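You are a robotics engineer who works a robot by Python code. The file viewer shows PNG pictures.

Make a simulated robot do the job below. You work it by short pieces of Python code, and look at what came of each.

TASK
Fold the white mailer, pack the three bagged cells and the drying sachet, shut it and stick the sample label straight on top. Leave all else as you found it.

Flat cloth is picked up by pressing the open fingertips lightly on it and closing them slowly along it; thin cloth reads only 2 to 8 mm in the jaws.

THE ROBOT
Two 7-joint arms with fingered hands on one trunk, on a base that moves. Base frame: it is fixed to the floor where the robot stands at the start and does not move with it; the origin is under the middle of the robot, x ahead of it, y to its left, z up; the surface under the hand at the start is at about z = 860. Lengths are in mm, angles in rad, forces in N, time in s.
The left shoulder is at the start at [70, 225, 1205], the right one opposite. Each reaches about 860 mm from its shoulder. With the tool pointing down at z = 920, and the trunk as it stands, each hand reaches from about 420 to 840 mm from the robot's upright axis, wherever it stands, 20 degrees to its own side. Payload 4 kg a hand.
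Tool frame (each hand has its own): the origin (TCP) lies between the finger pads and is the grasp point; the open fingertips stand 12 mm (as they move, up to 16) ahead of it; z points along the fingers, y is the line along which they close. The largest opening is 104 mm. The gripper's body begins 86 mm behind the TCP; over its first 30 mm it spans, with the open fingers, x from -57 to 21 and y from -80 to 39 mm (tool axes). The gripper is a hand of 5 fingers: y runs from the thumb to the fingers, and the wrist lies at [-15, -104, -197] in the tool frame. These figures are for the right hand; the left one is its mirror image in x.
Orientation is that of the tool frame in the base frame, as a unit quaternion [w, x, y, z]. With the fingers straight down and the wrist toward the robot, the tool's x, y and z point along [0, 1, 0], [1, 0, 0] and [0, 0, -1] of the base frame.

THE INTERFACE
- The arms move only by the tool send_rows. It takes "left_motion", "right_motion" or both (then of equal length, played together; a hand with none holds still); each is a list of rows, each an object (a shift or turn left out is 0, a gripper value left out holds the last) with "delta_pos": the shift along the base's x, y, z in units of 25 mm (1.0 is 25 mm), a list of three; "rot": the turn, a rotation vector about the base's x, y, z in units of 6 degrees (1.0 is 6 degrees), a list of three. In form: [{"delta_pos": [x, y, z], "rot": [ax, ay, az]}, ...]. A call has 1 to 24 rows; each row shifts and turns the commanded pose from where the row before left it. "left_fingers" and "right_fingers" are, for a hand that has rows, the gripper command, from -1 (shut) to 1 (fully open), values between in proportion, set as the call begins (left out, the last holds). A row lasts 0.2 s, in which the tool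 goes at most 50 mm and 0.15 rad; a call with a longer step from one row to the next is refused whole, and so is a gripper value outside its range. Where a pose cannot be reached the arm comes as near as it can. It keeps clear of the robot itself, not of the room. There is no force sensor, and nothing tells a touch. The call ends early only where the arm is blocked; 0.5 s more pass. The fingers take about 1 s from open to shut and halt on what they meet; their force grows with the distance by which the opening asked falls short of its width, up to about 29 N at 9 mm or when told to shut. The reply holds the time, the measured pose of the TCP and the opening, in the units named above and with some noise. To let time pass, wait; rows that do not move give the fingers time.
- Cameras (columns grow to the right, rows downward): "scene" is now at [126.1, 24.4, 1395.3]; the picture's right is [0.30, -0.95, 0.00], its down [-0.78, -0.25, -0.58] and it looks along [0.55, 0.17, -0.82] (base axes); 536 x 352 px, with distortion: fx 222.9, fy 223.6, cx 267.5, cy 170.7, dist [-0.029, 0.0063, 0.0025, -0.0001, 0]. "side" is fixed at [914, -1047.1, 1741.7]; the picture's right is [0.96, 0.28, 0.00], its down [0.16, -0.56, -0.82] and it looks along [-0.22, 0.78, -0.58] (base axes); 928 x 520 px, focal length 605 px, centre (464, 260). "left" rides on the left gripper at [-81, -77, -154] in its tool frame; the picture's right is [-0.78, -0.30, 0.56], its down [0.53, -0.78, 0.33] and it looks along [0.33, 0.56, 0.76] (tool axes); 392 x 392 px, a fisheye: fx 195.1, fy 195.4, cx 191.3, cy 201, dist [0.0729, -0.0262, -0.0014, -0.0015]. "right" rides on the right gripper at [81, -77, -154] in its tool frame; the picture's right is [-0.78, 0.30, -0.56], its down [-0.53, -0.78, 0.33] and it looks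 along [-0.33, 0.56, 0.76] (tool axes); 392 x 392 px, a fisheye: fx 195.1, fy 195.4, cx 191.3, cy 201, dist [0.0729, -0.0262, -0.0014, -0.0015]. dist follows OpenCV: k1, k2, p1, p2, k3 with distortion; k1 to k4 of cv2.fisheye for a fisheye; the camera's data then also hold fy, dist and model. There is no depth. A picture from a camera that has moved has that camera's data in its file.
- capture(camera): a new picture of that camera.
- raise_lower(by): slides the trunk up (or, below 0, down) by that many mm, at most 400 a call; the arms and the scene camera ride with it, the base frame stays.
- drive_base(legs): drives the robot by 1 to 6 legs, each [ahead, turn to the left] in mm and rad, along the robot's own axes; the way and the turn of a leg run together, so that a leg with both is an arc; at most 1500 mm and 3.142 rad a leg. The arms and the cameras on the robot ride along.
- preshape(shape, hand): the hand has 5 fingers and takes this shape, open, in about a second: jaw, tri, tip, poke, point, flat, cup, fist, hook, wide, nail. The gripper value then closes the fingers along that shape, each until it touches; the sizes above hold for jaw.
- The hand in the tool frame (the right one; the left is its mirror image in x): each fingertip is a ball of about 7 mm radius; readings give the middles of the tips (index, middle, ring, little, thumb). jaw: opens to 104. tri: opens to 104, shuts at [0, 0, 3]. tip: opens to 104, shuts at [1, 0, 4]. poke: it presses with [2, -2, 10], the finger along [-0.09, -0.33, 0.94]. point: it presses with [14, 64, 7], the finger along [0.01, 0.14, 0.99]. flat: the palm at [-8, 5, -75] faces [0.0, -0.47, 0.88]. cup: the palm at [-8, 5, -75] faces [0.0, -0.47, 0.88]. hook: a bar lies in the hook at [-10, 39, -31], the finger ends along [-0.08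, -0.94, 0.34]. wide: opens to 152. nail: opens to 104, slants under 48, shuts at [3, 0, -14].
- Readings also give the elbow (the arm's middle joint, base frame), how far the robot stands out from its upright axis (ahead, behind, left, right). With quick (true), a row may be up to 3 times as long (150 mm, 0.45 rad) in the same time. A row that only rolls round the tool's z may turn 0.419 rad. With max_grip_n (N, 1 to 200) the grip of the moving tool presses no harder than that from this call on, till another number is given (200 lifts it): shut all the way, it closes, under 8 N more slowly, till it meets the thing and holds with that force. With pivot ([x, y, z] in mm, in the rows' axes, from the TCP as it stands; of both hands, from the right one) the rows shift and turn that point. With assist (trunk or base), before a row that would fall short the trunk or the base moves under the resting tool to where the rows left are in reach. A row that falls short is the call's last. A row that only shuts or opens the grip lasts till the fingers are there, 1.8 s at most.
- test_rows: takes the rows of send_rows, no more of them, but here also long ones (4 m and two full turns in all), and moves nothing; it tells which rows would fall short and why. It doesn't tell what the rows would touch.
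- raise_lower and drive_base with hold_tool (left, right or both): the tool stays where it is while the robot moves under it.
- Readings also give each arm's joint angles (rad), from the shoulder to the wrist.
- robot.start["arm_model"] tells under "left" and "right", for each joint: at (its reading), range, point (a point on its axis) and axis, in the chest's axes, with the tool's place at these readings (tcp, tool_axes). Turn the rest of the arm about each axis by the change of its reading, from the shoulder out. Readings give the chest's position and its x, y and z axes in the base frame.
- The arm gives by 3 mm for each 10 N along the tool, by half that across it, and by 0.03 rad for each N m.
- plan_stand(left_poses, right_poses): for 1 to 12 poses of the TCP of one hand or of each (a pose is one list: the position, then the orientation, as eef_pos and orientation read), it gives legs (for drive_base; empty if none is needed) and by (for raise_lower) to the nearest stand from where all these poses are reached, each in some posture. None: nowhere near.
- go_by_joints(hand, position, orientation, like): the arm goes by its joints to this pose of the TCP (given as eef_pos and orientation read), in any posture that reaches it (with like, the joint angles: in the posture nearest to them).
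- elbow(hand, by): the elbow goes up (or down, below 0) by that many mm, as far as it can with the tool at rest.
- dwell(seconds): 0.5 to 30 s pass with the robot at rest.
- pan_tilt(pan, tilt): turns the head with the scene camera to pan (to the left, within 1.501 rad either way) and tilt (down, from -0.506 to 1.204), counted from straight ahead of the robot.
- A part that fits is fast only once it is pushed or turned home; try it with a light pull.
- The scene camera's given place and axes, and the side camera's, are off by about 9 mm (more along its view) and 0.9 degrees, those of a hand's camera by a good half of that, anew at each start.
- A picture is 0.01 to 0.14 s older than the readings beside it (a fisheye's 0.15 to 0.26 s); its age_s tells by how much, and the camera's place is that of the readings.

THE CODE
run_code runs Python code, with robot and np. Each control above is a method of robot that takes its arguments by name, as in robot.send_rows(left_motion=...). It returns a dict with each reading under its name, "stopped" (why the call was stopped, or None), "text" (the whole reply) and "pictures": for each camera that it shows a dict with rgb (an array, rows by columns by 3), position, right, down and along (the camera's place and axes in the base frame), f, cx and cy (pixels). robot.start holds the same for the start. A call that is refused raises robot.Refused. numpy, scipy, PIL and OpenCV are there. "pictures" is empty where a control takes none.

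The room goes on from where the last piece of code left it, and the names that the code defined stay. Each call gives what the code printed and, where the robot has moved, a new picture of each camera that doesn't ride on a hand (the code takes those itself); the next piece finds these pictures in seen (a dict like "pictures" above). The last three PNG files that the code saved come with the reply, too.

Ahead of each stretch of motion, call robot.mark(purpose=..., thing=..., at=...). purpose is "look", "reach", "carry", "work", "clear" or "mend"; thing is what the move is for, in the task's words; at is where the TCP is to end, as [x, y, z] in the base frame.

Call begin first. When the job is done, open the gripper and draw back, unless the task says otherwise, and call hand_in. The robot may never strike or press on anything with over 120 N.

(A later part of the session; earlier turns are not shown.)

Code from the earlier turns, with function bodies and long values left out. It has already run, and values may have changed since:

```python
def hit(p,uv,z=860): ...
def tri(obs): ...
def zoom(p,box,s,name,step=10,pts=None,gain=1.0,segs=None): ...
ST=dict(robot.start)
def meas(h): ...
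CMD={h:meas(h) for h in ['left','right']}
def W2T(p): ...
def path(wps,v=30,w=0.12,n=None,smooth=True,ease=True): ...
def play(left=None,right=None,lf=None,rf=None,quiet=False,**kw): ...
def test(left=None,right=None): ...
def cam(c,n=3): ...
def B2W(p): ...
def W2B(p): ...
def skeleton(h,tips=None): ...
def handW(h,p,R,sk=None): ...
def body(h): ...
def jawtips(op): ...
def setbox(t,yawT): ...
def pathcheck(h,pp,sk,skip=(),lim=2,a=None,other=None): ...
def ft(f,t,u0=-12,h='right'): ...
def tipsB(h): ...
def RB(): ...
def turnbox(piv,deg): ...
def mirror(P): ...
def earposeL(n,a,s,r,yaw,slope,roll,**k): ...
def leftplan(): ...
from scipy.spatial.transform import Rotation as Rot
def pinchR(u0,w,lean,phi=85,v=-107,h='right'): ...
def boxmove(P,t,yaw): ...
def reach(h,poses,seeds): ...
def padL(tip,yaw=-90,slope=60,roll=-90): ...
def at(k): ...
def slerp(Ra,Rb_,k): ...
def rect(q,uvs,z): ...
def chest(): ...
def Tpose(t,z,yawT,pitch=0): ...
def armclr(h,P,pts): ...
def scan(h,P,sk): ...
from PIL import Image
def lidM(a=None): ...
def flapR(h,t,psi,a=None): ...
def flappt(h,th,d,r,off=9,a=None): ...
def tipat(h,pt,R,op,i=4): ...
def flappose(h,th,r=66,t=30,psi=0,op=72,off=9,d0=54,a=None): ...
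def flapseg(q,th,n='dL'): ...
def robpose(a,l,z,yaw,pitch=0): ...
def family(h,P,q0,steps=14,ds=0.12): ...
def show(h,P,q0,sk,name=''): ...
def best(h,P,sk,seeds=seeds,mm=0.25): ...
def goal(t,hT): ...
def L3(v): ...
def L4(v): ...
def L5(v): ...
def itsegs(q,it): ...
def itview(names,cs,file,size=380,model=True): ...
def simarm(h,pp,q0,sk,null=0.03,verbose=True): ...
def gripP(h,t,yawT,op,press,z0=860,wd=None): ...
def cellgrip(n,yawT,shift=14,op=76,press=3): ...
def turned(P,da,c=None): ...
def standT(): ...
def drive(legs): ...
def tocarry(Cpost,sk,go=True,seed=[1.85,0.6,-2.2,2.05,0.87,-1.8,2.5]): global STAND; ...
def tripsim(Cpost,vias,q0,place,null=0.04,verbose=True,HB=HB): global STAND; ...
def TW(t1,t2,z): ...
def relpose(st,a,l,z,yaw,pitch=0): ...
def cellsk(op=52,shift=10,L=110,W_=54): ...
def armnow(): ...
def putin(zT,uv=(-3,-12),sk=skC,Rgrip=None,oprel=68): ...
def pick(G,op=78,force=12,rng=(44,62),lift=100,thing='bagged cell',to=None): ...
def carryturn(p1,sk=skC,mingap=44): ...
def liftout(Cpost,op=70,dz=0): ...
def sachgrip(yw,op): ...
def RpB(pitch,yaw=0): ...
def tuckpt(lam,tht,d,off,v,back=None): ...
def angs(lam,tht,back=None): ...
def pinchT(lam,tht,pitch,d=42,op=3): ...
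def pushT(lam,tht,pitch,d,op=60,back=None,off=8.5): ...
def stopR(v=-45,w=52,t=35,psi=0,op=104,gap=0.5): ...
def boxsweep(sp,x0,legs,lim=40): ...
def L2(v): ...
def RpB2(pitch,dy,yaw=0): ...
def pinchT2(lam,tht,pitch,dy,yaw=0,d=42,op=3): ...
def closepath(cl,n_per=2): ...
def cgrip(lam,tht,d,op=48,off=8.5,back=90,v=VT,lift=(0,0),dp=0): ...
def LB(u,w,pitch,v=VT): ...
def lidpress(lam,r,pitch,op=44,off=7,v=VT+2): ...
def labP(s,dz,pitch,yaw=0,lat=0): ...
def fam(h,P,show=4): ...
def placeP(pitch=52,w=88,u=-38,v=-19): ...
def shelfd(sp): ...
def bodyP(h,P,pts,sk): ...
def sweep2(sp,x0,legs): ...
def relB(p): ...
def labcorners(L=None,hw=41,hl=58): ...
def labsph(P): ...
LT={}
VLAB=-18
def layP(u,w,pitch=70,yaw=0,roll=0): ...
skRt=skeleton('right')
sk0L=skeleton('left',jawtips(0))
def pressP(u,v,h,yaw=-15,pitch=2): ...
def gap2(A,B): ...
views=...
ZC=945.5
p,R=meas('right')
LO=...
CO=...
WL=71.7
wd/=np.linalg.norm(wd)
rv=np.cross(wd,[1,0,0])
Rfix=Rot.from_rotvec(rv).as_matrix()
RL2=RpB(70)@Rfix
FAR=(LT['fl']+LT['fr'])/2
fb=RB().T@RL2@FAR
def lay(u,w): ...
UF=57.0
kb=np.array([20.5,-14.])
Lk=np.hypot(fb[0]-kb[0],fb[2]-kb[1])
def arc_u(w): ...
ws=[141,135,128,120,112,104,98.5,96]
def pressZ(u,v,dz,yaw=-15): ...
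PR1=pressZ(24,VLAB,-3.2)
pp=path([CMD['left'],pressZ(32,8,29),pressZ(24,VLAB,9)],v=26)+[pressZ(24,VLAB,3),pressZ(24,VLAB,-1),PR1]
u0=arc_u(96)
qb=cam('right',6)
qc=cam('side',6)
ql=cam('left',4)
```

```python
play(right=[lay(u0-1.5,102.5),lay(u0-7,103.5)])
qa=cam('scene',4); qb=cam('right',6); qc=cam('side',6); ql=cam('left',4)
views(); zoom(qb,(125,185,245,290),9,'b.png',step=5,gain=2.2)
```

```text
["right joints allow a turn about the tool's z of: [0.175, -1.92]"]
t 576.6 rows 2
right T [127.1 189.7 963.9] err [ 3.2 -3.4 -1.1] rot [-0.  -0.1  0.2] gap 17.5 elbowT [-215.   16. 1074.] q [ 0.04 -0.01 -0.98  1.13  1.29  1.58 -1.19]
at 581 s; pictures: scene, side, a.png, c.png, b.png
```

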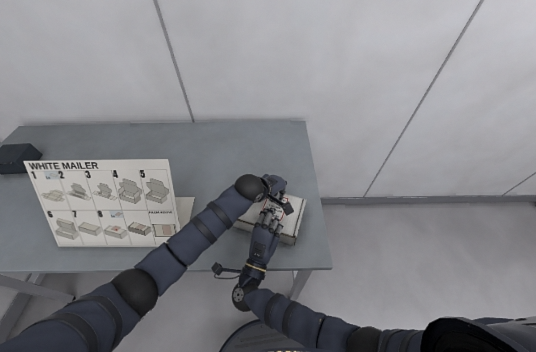

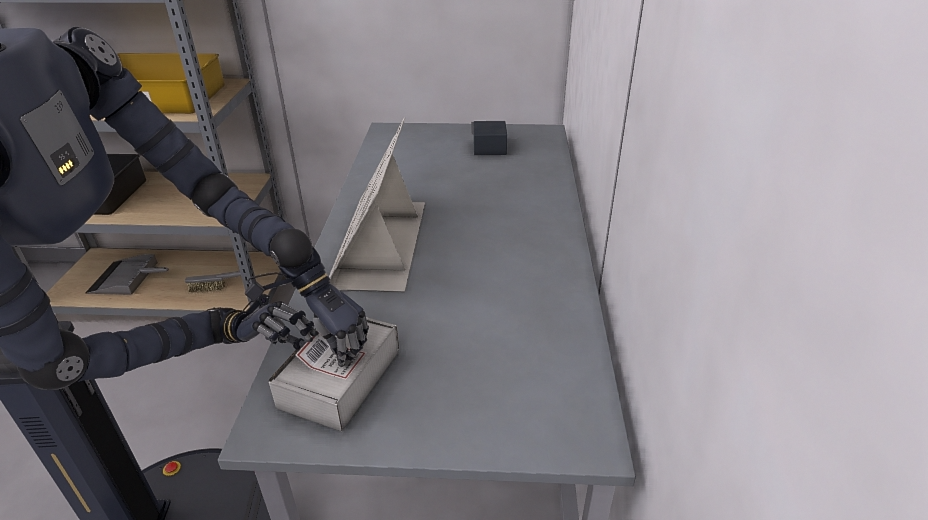

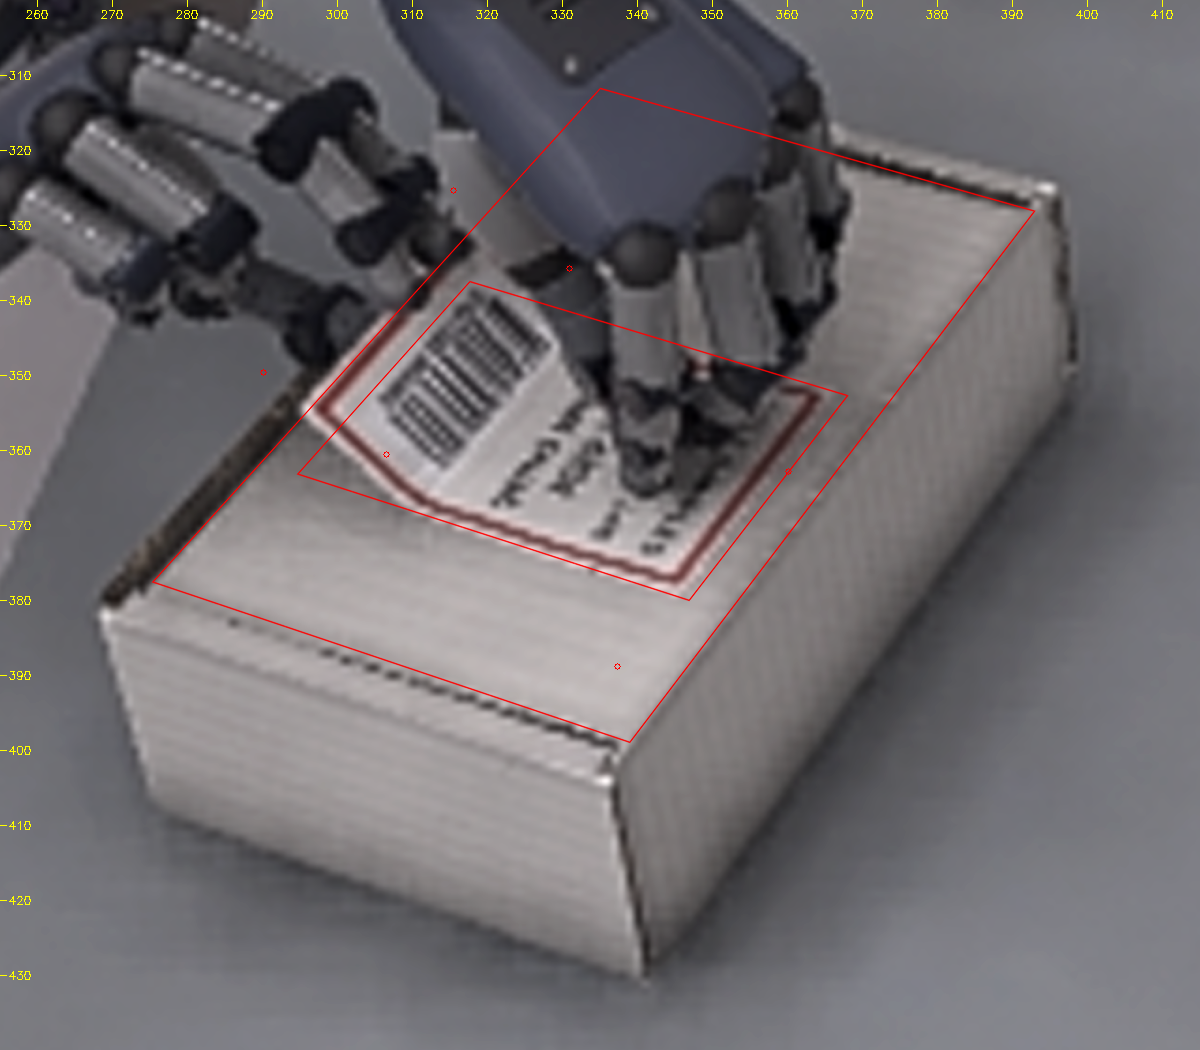

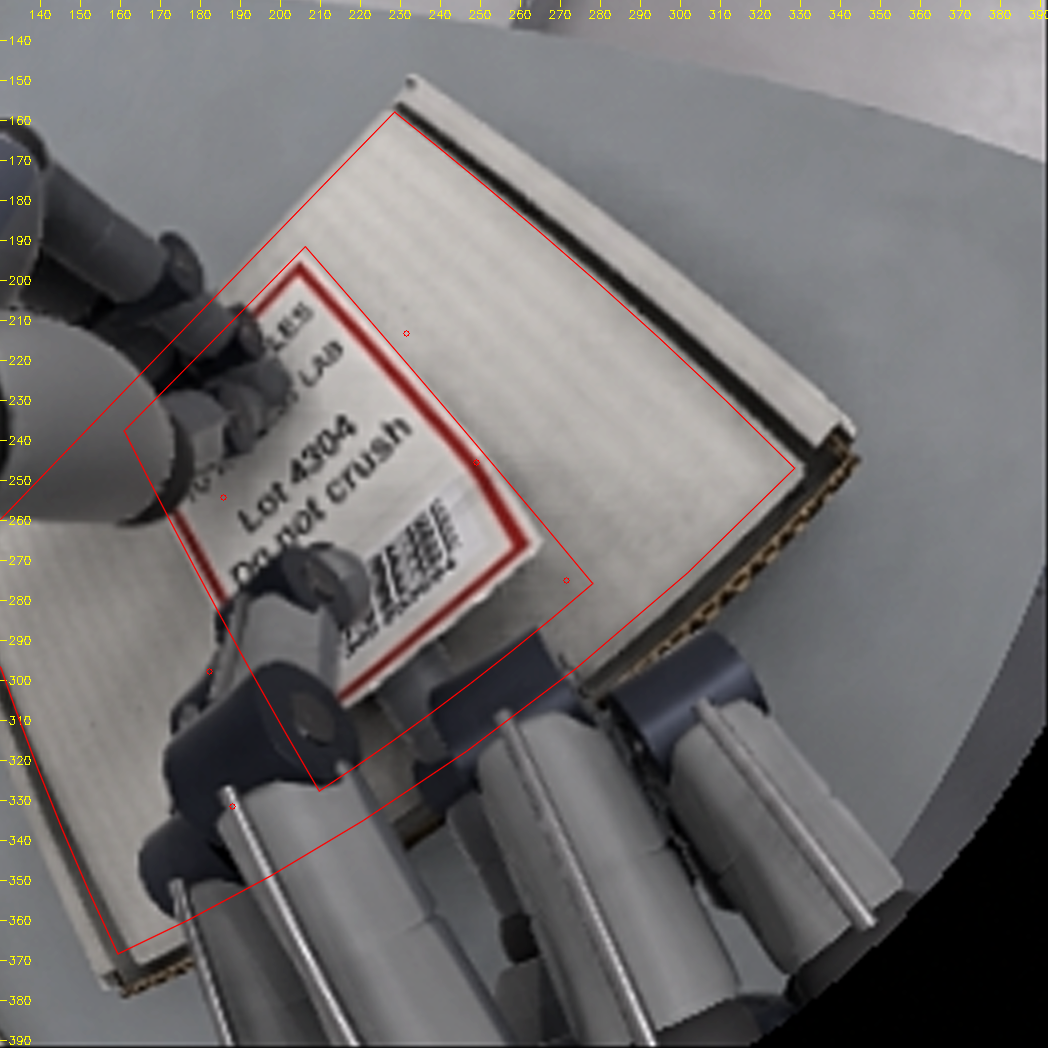

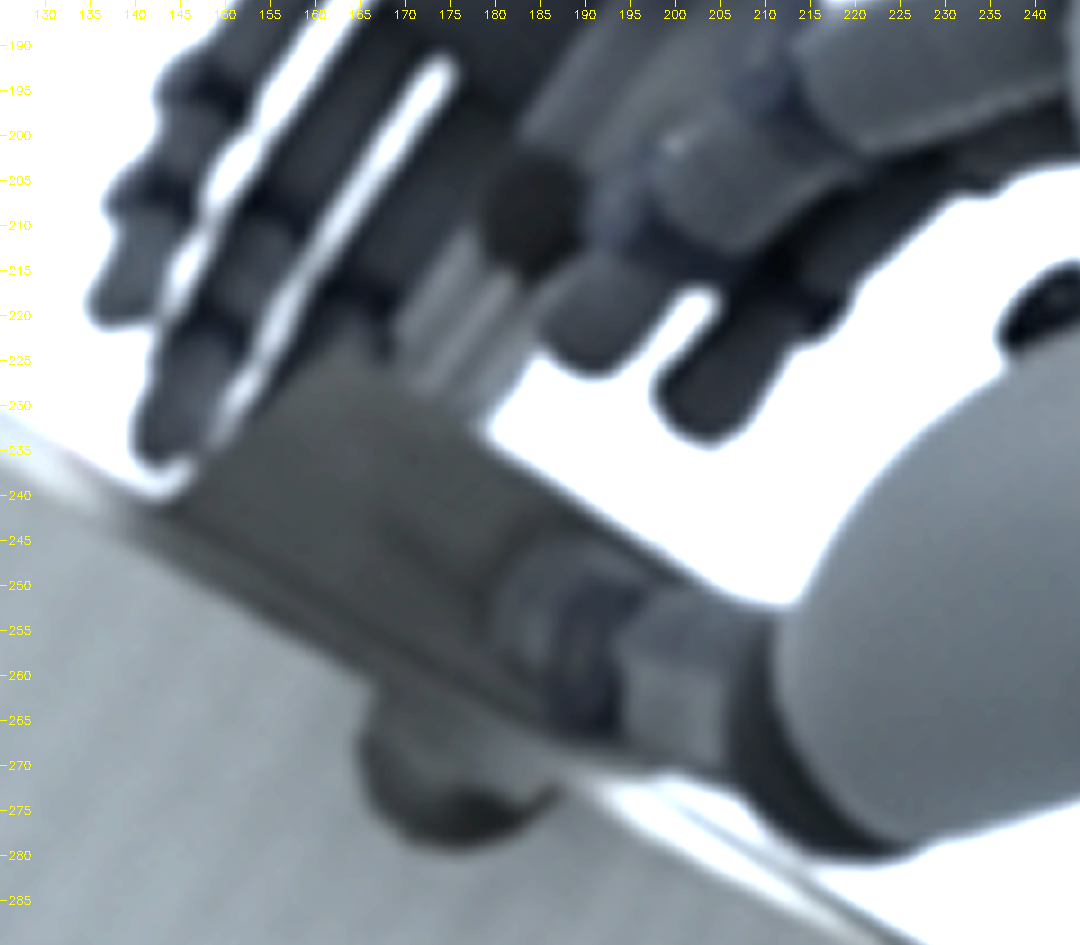

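```python
PR2=pressZ(24,VLAB,-4.8)
play(left=[PR2]*6,right=[lay(u0-8,103.8),lay(u0-12,105),lay(u0-17,106),lay(u0-22,106.5),lay(u0-27,106.5),lay(u0-31,106.5)])
qa=cam('scene',4); qb=cam('right',6); qc=cam('side',6); ql=cam('left',4)
views(); zoom(qb,(115,185,245,300),8,'b.png',step=5,gain=2.0)
```

```text
["left joints allow a turn about the tool's z of: [1.571, -0.524]", "right joints allow a turn about the tool's z of: [0.175, -1.396]"]
t 584.3 rows 6
left T [192.6 168.4 945.1] err [ 2.1 -0.9  4.4] rot [-0.4 -0.2  0.2] gap 0.1 elbowT [-117.  457. 1122.] q [ 0.52  0.04 -0.93  1.38  0.31 -1.    0.21]
right T [101.7 201.7 967.9] err [ 0.4  0.6 -0.1] rot [-0.  -0.2  0.3] gap 19.0 elbowT [-229.   17. 1077.] q [ 0.   -0.02 -1.    1.15  1.25  1.61 -1.21]
at 588 s; pictures: scene, side, a.png, c.png, b.png
```

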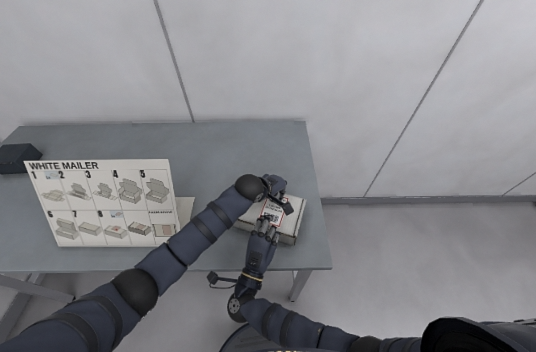

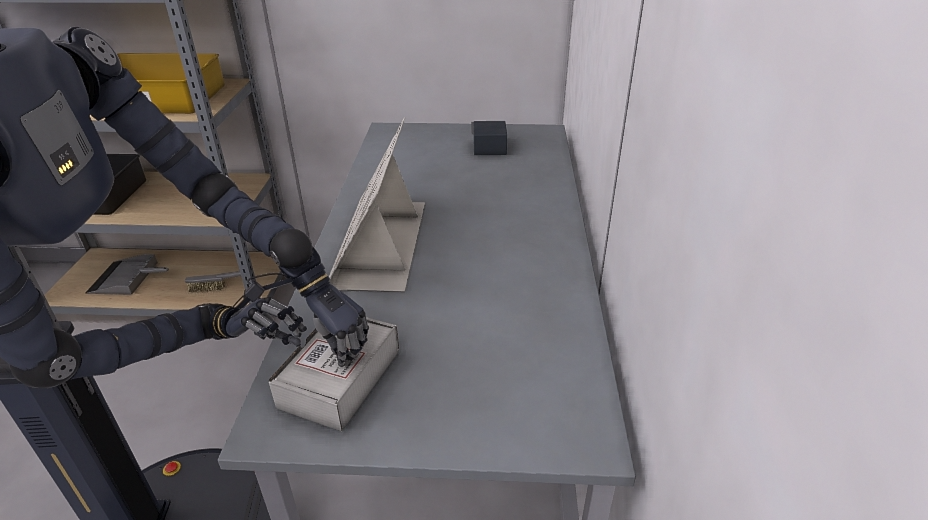

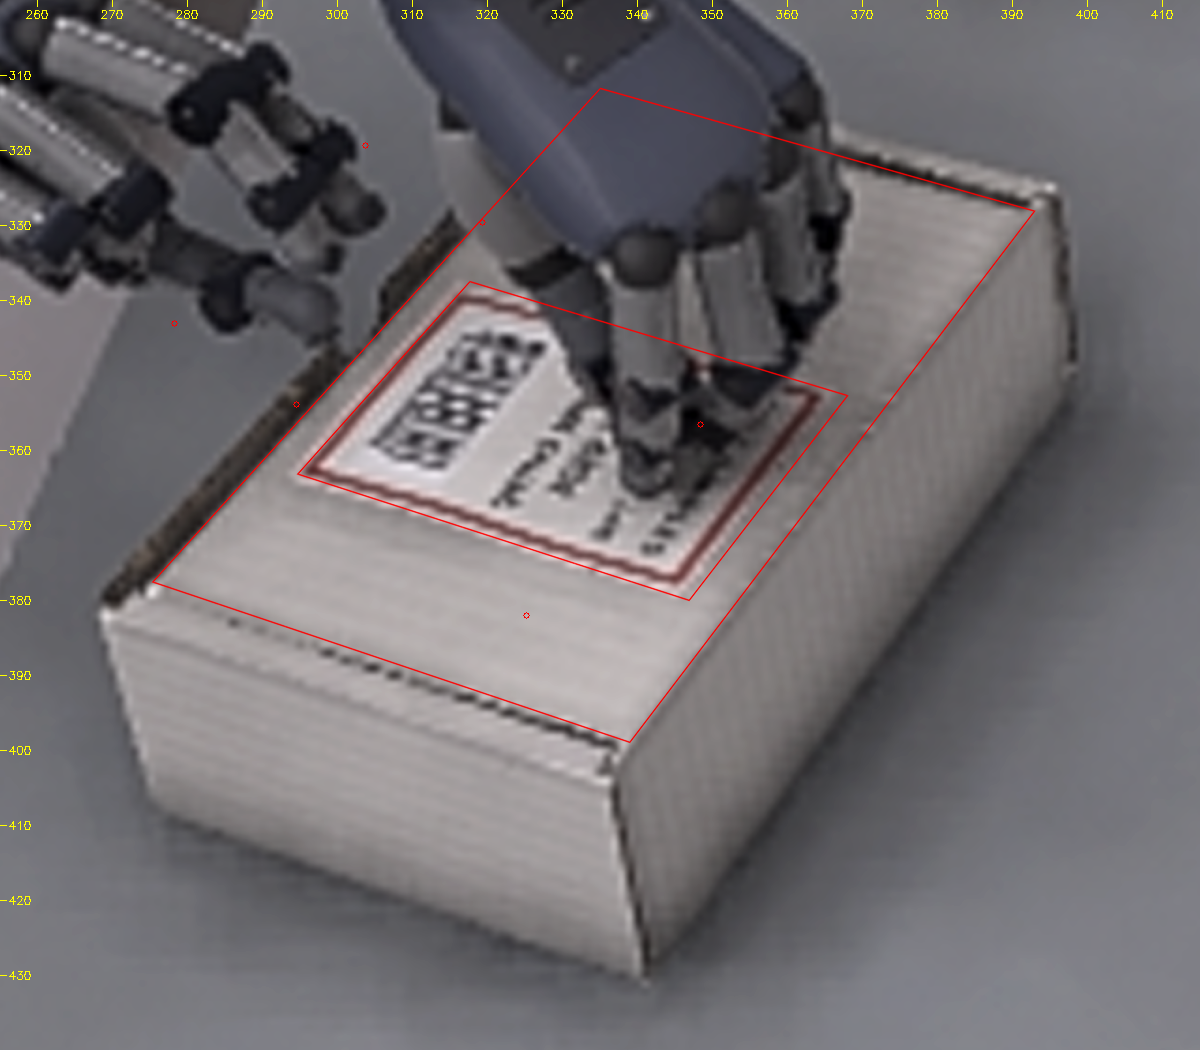

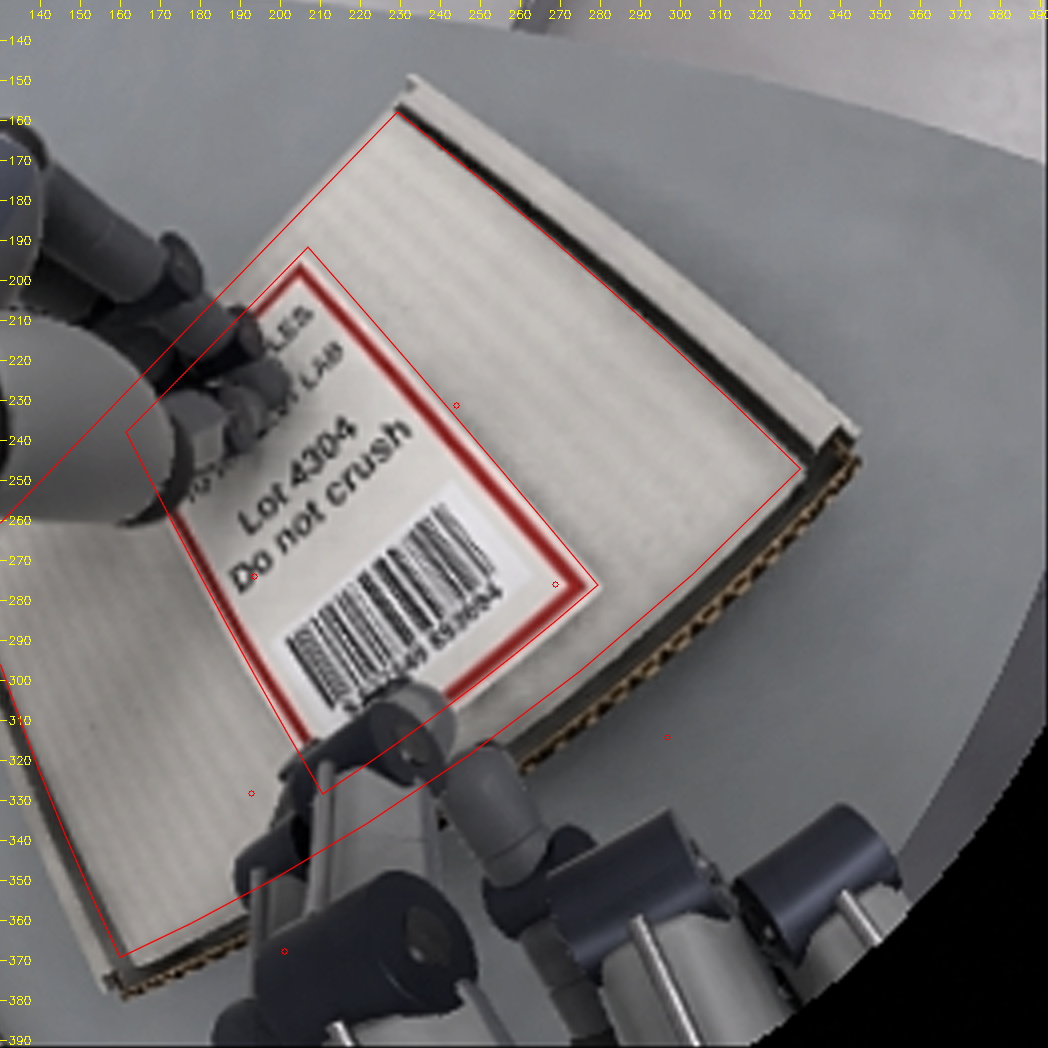

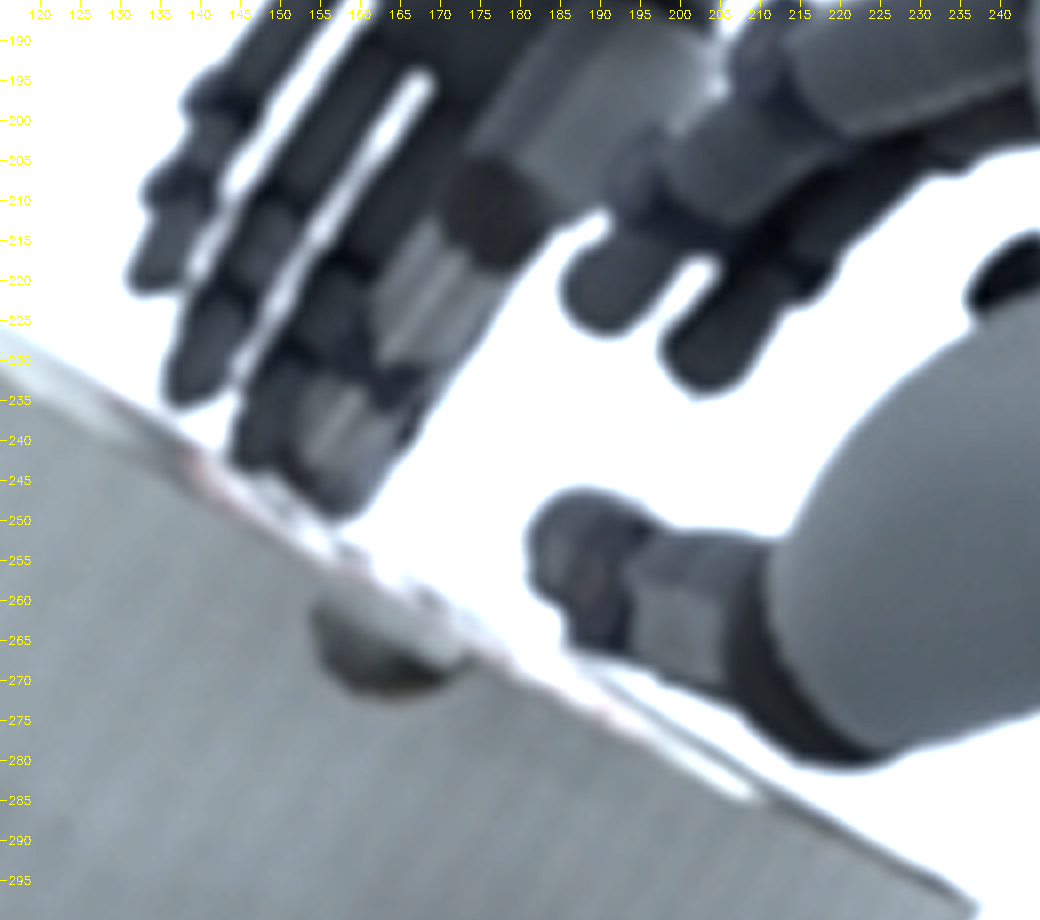

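```python
d1=[pressZ(23,VLAB,2),pressZ(14,VLAB,8),pressZ(0,VLAB,7),pressZ(-6,VLAB,2),pressZ(-6,VLAB,-2.5),pressZ(-6,VLAB,-4.8),pressZ(-6,VLAB,-4.8)]
d2=[pressZ(-7,VLAB,1),pressZ(-18,VLAB,7),pressZ(-36,VLAB,6),pressZ(-44,VLAB,0),pressZ(-44,VLAB,-4),pressZ(-44,VLAB,-6.3),pressZ(-44,VLAB,-6.3)]
REND=robpose(405,-265,1040,-35,62)
mid=(B2W([-118,-75,128]),slerp(CMD['right'][1],REND[1],0.35))
rp=path([CMD['right'],(B2W([-95,-30,114]),CMD['right'][1]),mid,REND],n=14)
sk18R=skeleton('right'); skO=skeleton('right',[[8.8,54.3,3.9],[-8.4,58.7,3.6],[-26.2,-7.5,-53.9],[-37.9,-8,-57.5],[0.8,-58.8,2.1]])
print([W2B(p).round() for p,R in rp])
print([gap2(handW('left',*a,sk0L),handW('right',*b,sk18R if i<7 else skO)) for i,(a,b) in enumerate(zip(d1+d2,rp))])
pathcheck('right',rp[:7],sk18R,lim=8); pathcheck('right',rp[6:],skO,lim=12)
tr=simarm('right',rp,np.array(ST['right_joint angles']),skO,0.04); r=test(left=d1+d2,right=rp)
```

```text
[array([-81., -22., 109.]), array([-97., -32., 115.]), array([-110.,  -48.,  120.]), array([-118.,  -68.,  126.]), array([-117.,  -85.,  132.]), array([-113., -102.,  137.]), array([-108., -118.,  143.]), array([-101., -134.,  148.]), array([ -91., -150.,  154.]), array([ -78., -165.,  159.]), array([ -61., -180.,  165.]), array([ -41., -194.,  170.]), array([ -16., -208.,  176.]), array([  -1., -215.,  179.])]
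[51, 58, 56, 43, 34, 31, 29, 27, 34, 42, 56, 46, 26, 19]
pathcheck 7 []
pathcheck 8 []
rows 14 err 0.0 margin 0.38 armclr 255.9 @ 0 handclr 171.4 @ 0 end q [-0.35  0.4  -0.61  1.93  1.47  1.34 -1.37] elbow [-312. -137. 1109.]
every row is in reach
left fingertips at the last pose, as now bent (base frame): [[402.0, -337.0, 933.0], [405.0, -319.0, 935.0], [411.0, -304.0, 938.0], [420.0, -290.0, 950.0], [401.0, -328.0, 937.0]]
right fingertips at the last pose, as now bent (base frame): [[429.0, -523.0, 1051.0], [424.0, -541.0, 1052.0], [359.0, -540.0, 1060.0], [350.0, -549.0, 1062.0], [411.0, -528.0, 1023.0]]
at 590 s; pictures: scene, side
```

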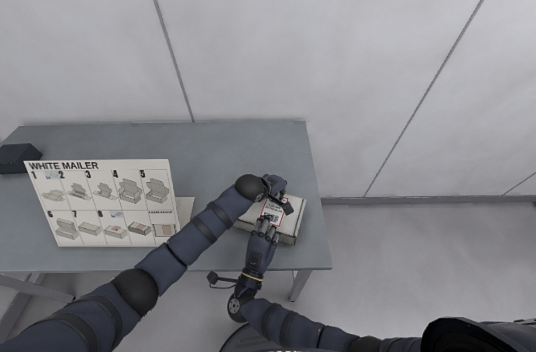

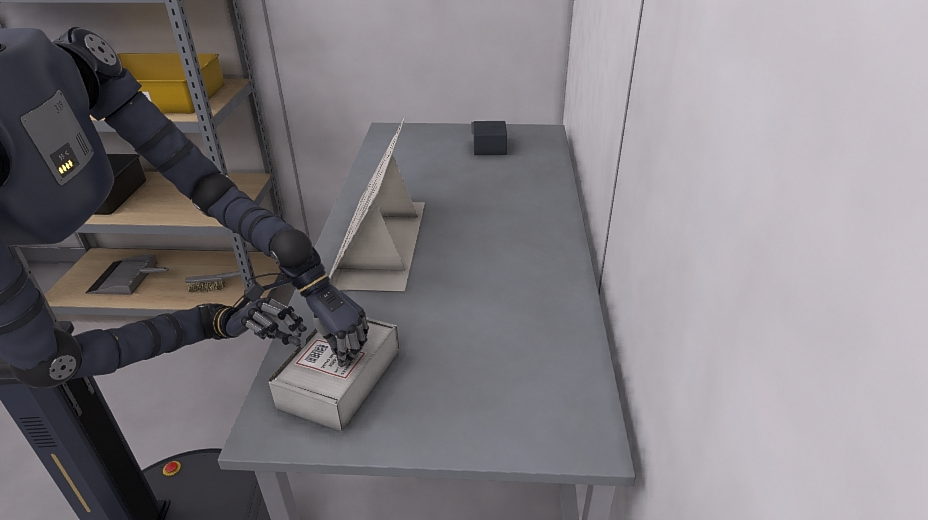

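```python
REND=(B2W([-85,-235,140]),RpB(62,-12))
rp=path([CMD['right'],(B2W([-98,-38,113]),slerp(CMD['right'][1],REND[1],0.1)),(B2W([-108,-110,122]),slerp(CMD['right'][1],REND[1],0.45)),REND],n=14)
g=[gap2(handW('left',*a,sk0L),handW('right',*b,sk18R if i<7 else skO)) for i,(a,b) in enumerate(zip(d1+d2,rp))]; print(g)
ok=pathcheck('right',rp[:7],sk18R,lim=8) and pathcheck('right',rp[6:],skO,lim=12)
tr=simarm('right',rp,np.array(ST['right_joint angles']),skO,0.04); r=test(left=d1+d2,right=rp)
if ok and min(g)>30 and 'every row' in r['text']:
    robot.mark(purpose='work',thing='sample label (press on)',at=d2[-1][0].round().tolist())
    play(left=d1,right=rp[:7]); print(tipsB('left')[:2])
    play(left=d2,right=rp[7:],rf=1); print(tipsB('left')[:2])
    qc=cam('side',6); ql=cam('left',4)
    zoom(qc,(255,300,415,440),7.5,'a.png',step=10,gain=1.1); zoom(ql,(100,100,392,392),3.5,'b.png',step=10,gain=1.2)
```

```text
[50, 57, 51, 50, 44, 44, 45, 47, 57, 61, 70, 82, 94, 92]
pathcheck 7 []
pathcheck 8 []
rows 14 err 0.0 margin 0.38 armclr 255.5 @ 0 handclr 171.0 @ 0 end q [-0.49  0.33 -0.69  1.83  1.3   1.51 -1.24] elbow [-360. -120. 1118.]
every row is in reach
left fingertips at the last pose, as now bent (base frame): [[402.0, -337.0, 933.0], [405.0, -319.0, 935.0], [411.0, -304.0, 938.0], [420.0, -290.0, 950.0], [401.0, -328.0, 937.0]]
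right fingertips at the last pose, as now bent (base frame): [[344.0, -533.0, 1013.0], [338.0, -551.0, 1013.0], [273.0, -545.0, 1021.0], [264.0, -554.0, 1023.0], [326.0, -537.0, 985.0]]
["left joints allow a turn about the tool's z of: [1.745, -0.698]", "right joints allow a turn about the tool's z of: [1.047, -1.571]"]
t 594.5 rows 7
left T [163.9 179.3 944.8] err [ 1.6 -0.1  4.1] rot [-0.3 -0.3  0.2] gap 0.1 elbowT [-138.  471. 1116.] q [ 0.46  0.1  -0.94  1.51  0.28 -1.03  0.24]
right T [ 33.6 117.1 984.5] err [ 0.1 -1.  -0.4] rot [-0.2  0.1  0.3] gap 19.0 elbowT [-291.  -60. 1083.] q [-0.22  0.19 -0.98  1.53  1.28  1.67 -1.29]
[[ -0.2 -27.6  78.9]
 [  0.   -8.8  80.5]]
["left joints allow a turn about the tool's z of: [2.443, -0.698]", "right joints allow a turn about the tool's z of: [2.269, -1.92]"]
t 596.4 rows 7
left T [129.1 191.1 942.3] err [ 2.6 -1.1  3.1] rot [-0.4 -0.2  0.2] gap 0.1 elbowT [-164.  497. 1107.] q [ 0.39  0.18 -0.96  1.65  0.24 -1.06  0.28]
right T [  15.6    0.8 1001.1] err [ 0.1 -1.9 -0.4] rot [0.2 0.2 0.2] gap 97.8 elbowT [-317. -152. 1115.] q [-0.37  0.45 -0.87  1.83  1.43  1.67 -1.27]
[[-36.9 -28.2  76.4]
 [-36.7  -9.4  78. ]]
at 599 s; pictures: scene, side, a.png, b.png
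```

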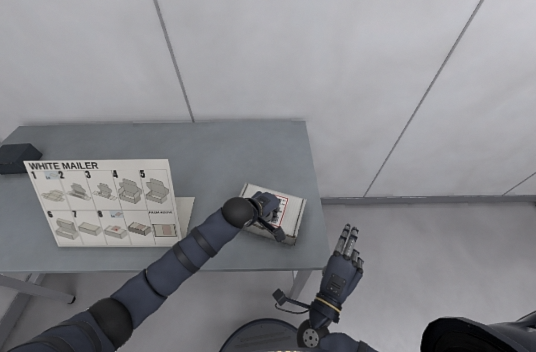

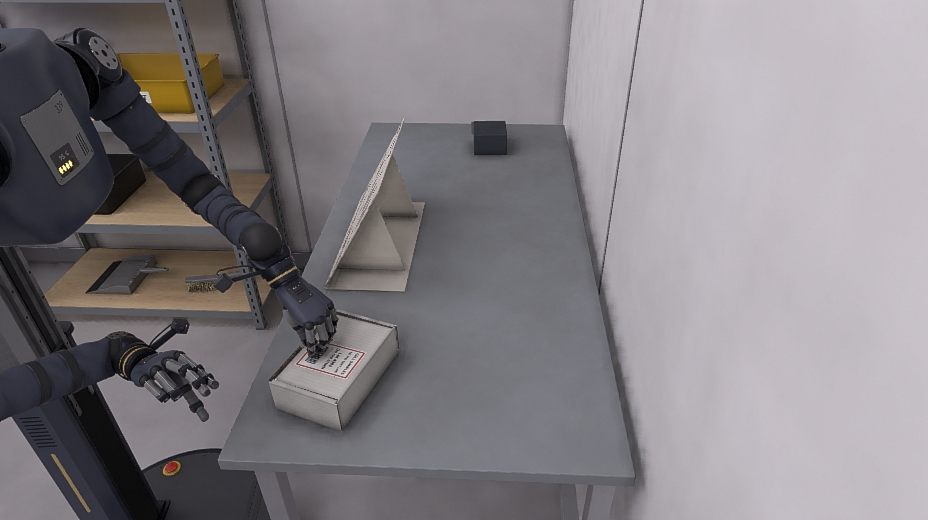

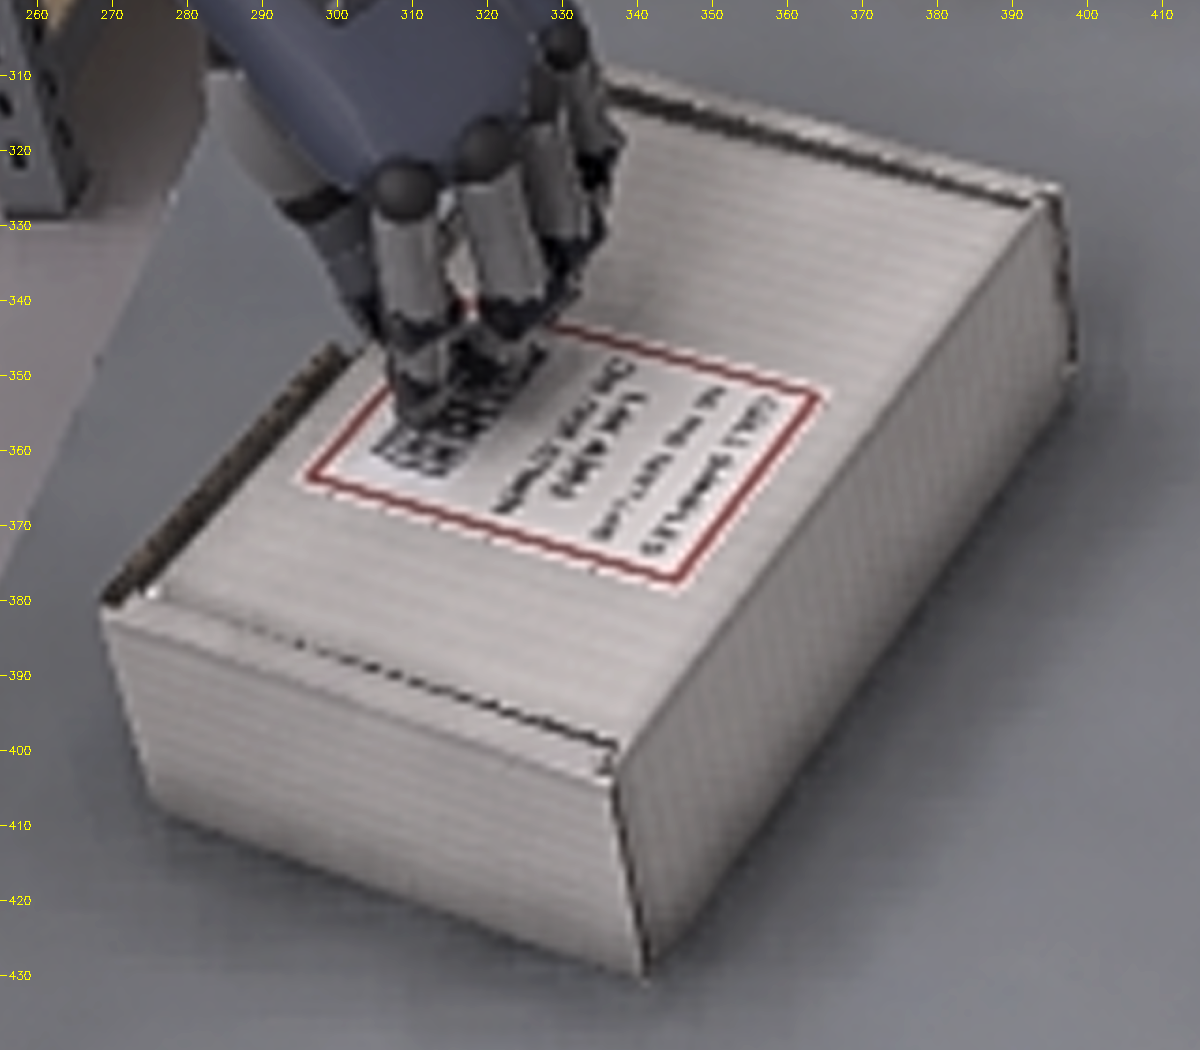

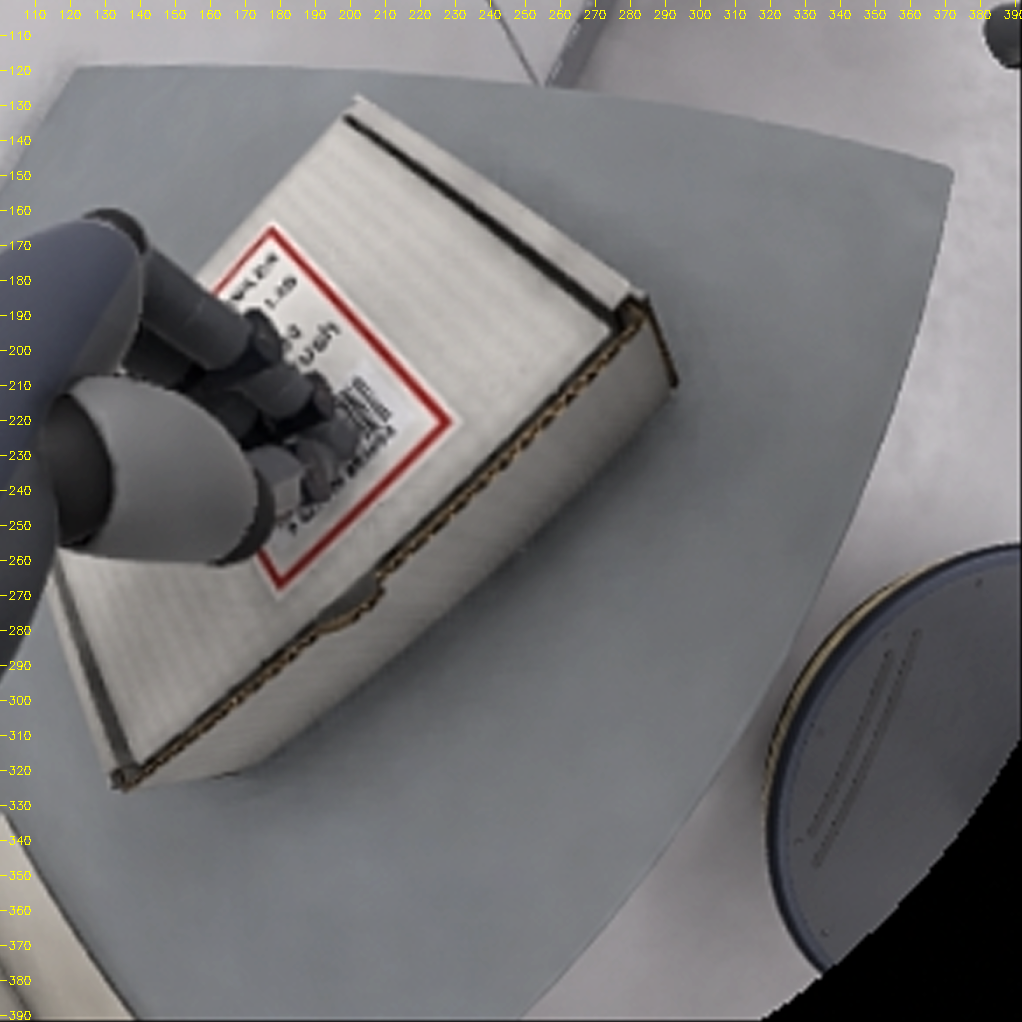

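```python
LEND=robpose(380,115,1045,-18,12)
skLo=skeleton('left',jawtips(104))
p0,R0=CMD['left']
a1=[(p0+[0,0,10],R0),(p0+[0,0,34]-4*RB()[:,0],R0)]
a2=path([a1[-1],(p0+[0,0,75]+RB()@[-40,20,0],slerp(R0,LEND[1],0.4)),LEND],v=34,ease=False)
a2=path([a1[-1],(p0+[0,0,75]+RB()@[-40,20,0],slerp(R0,LEND[1],0.4)),LEND],n=len(a2)+1)
ok=pathcheck('left',a2,skLo,lim=15,other=body('right'))
tr=simarm('left',a1+a2,np.array(ST['left_joint angles']),skLo,0.04); r=test(left=a1+a2)
if ok and 'every row' in r['text']:
    robot.mark(purpose='clear',thing='white mailer with its label',at=LEND[0].round().tolist())
    play(left=a1,quiet=True); play(left=a2,lf=1,max_grip_n=200)
    qa=cam('scene',6); qc=cam('side',6); ql=cam('left',4)
    zoom(qc,(255,300,415,440),7.5,'a.png',step=10,gain=1.1); zoom(qa,(215,170,320,255),10,'b.png',step=10,gain=1.1); zoom(ql,(130,60,392,300),4,'c.png',step=10,gain=1.2)
```

```text
pathcheck 8 []
rows 10 err 0.0 margin 0.1 armclr 210.8 @ 0 handclr 112.8 @ 9 end q [-0.02  0.67 -0.71  2.41 -0.04 -1.21  0.7 ] elbow [-311.  632. 1138.]
every row is in reach
left fingertips at the last pose, as now bent (base frame): [[271.0, -186.0, 1040.0], [266.0, -168.0, 1041.0], [266.0, -152.0, 1044.0], [266.0, -136.0, 1056.0], [266.0, -178.0, 1043.0]]
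["left joints allow a turn about the tool's z of: [2.793, -0.873]"]
["left joints allow a turn about the tool's z of: [5.236, -1.396]"]
t 604.6 rows 8
left T [  27.7  367.1 1042.8] err [ 0.4  0.1 -2.2] rot [ 0.  -0.1 -0.1] gap 98.5 elbowT [-317.  625. 1133.] q [-0.06  0.65 -0.67  2.41 -0.03 -1.19  0.67]
at 608 s; pictures: scene, side, a.png, b.png, c.png
```

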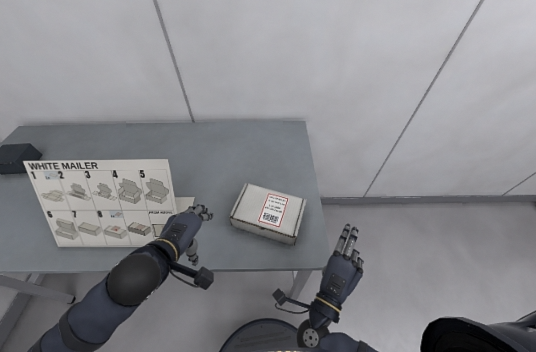

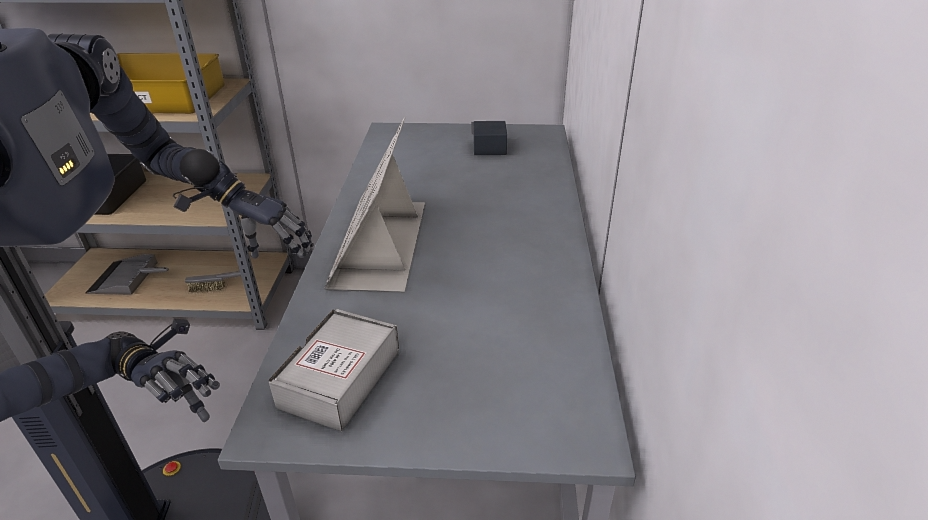

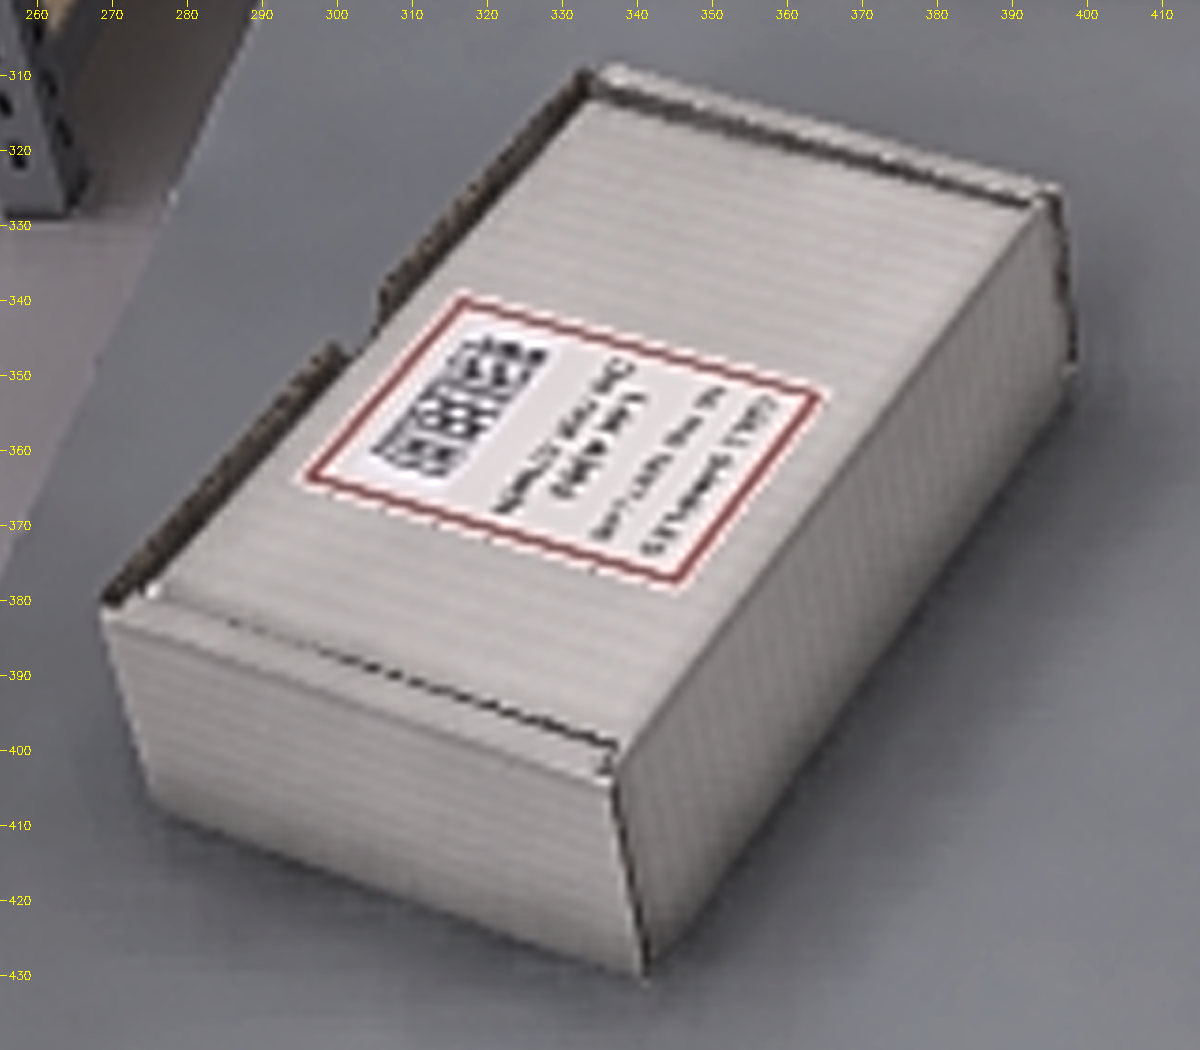

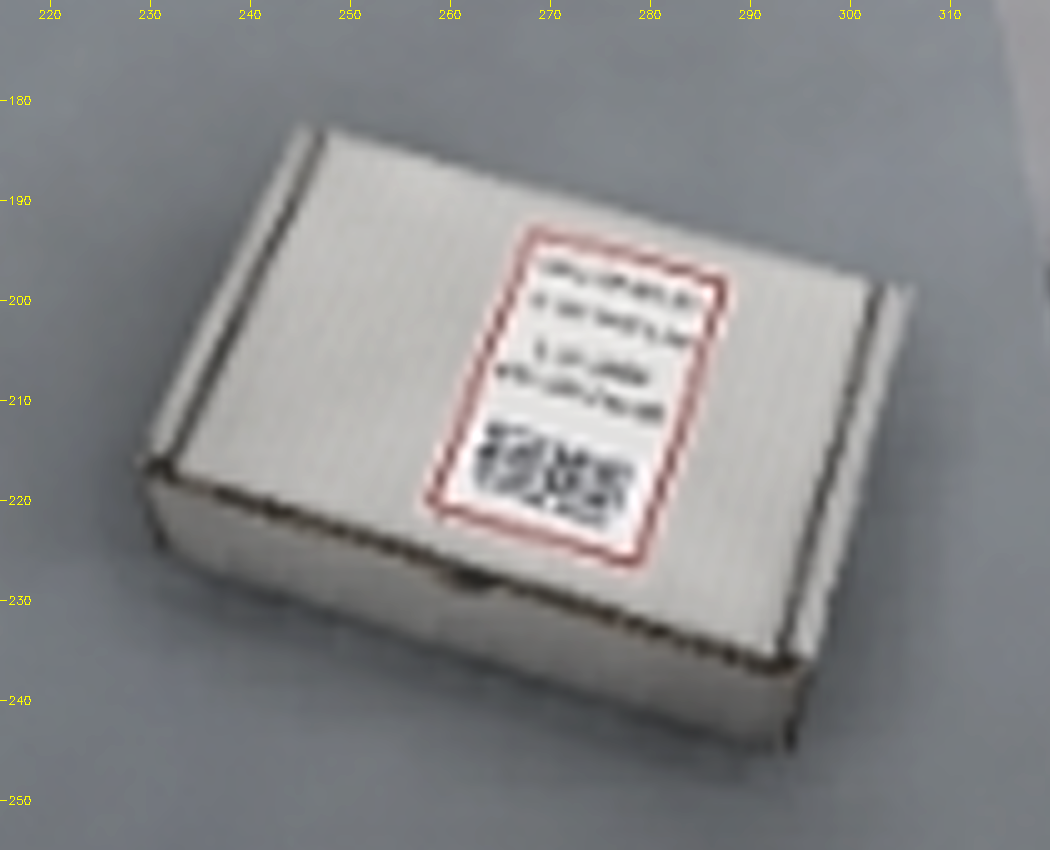

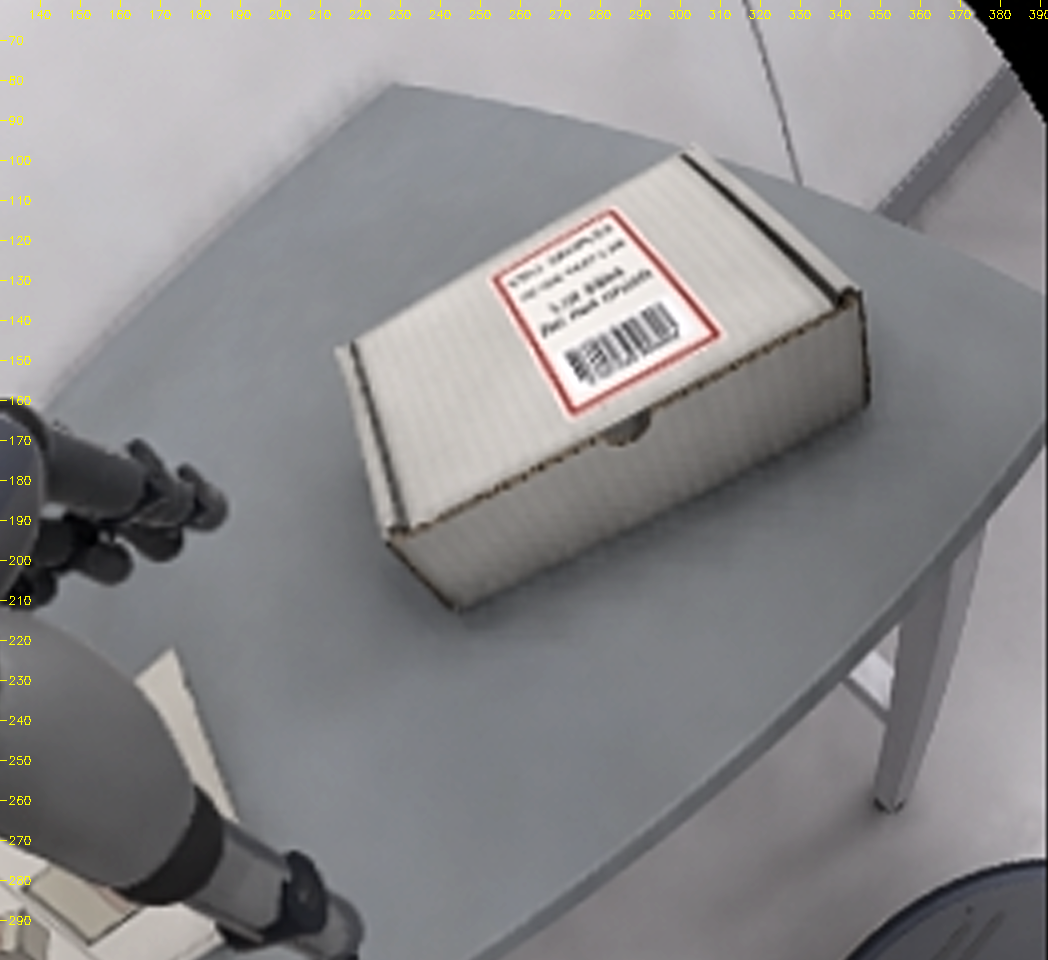

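```python
zl=932.0
def ang2(a,b): d=b-a; return np.degrees(np.arctan2(d[1],d[0]))
for nm,q_,lab,lid in (('side',qc,[(316.5,339.9),(364.3,352.9),(345.5,377.6),(296.1,363.4)],[(334.6,313.6),(392.5,328.4),(337.3,400.2),(275.2,379.3)]),
                      ('left',ql,[(273.2,163.2),(253.6,129.8),(282.8,112.4),(309.6,143.3)],[(232,191.8),(219.2,144.8),(300,98.6),(339,136)])):
    L=np.array([W2B(hit(q_,uv,zl))[:2] for uv in lab]); D=np.array([W2B(hit(q_,uv,zl))[:2] for uv in lid])
    f=lambda X:np.mean([ang2(X[0],X[1]),ang2(X[3],X[2]),ang2(X[2],X[1])-90,ang2(X[3],X[0])-90])
    print(nm,'label angle to lid',round(f(L)-f(D),1),'centre offset (u,v)',(L.mean(0)-D.mean(0)).round(1))
s0=robot.start['pictures']['side']['rgb']; s1=cam('side',3)['rgb']
Image.fromarray(np.vstack([s0,s1])).save('a.png')
```

```text
side label angle to lid 0.9 centre offset (u,v) [ -2.6 -15.9]
left label angle to lid 1.3 centre offset (u,v) [  0.1 -17.1]
at 610 s; pictures: a.png
```

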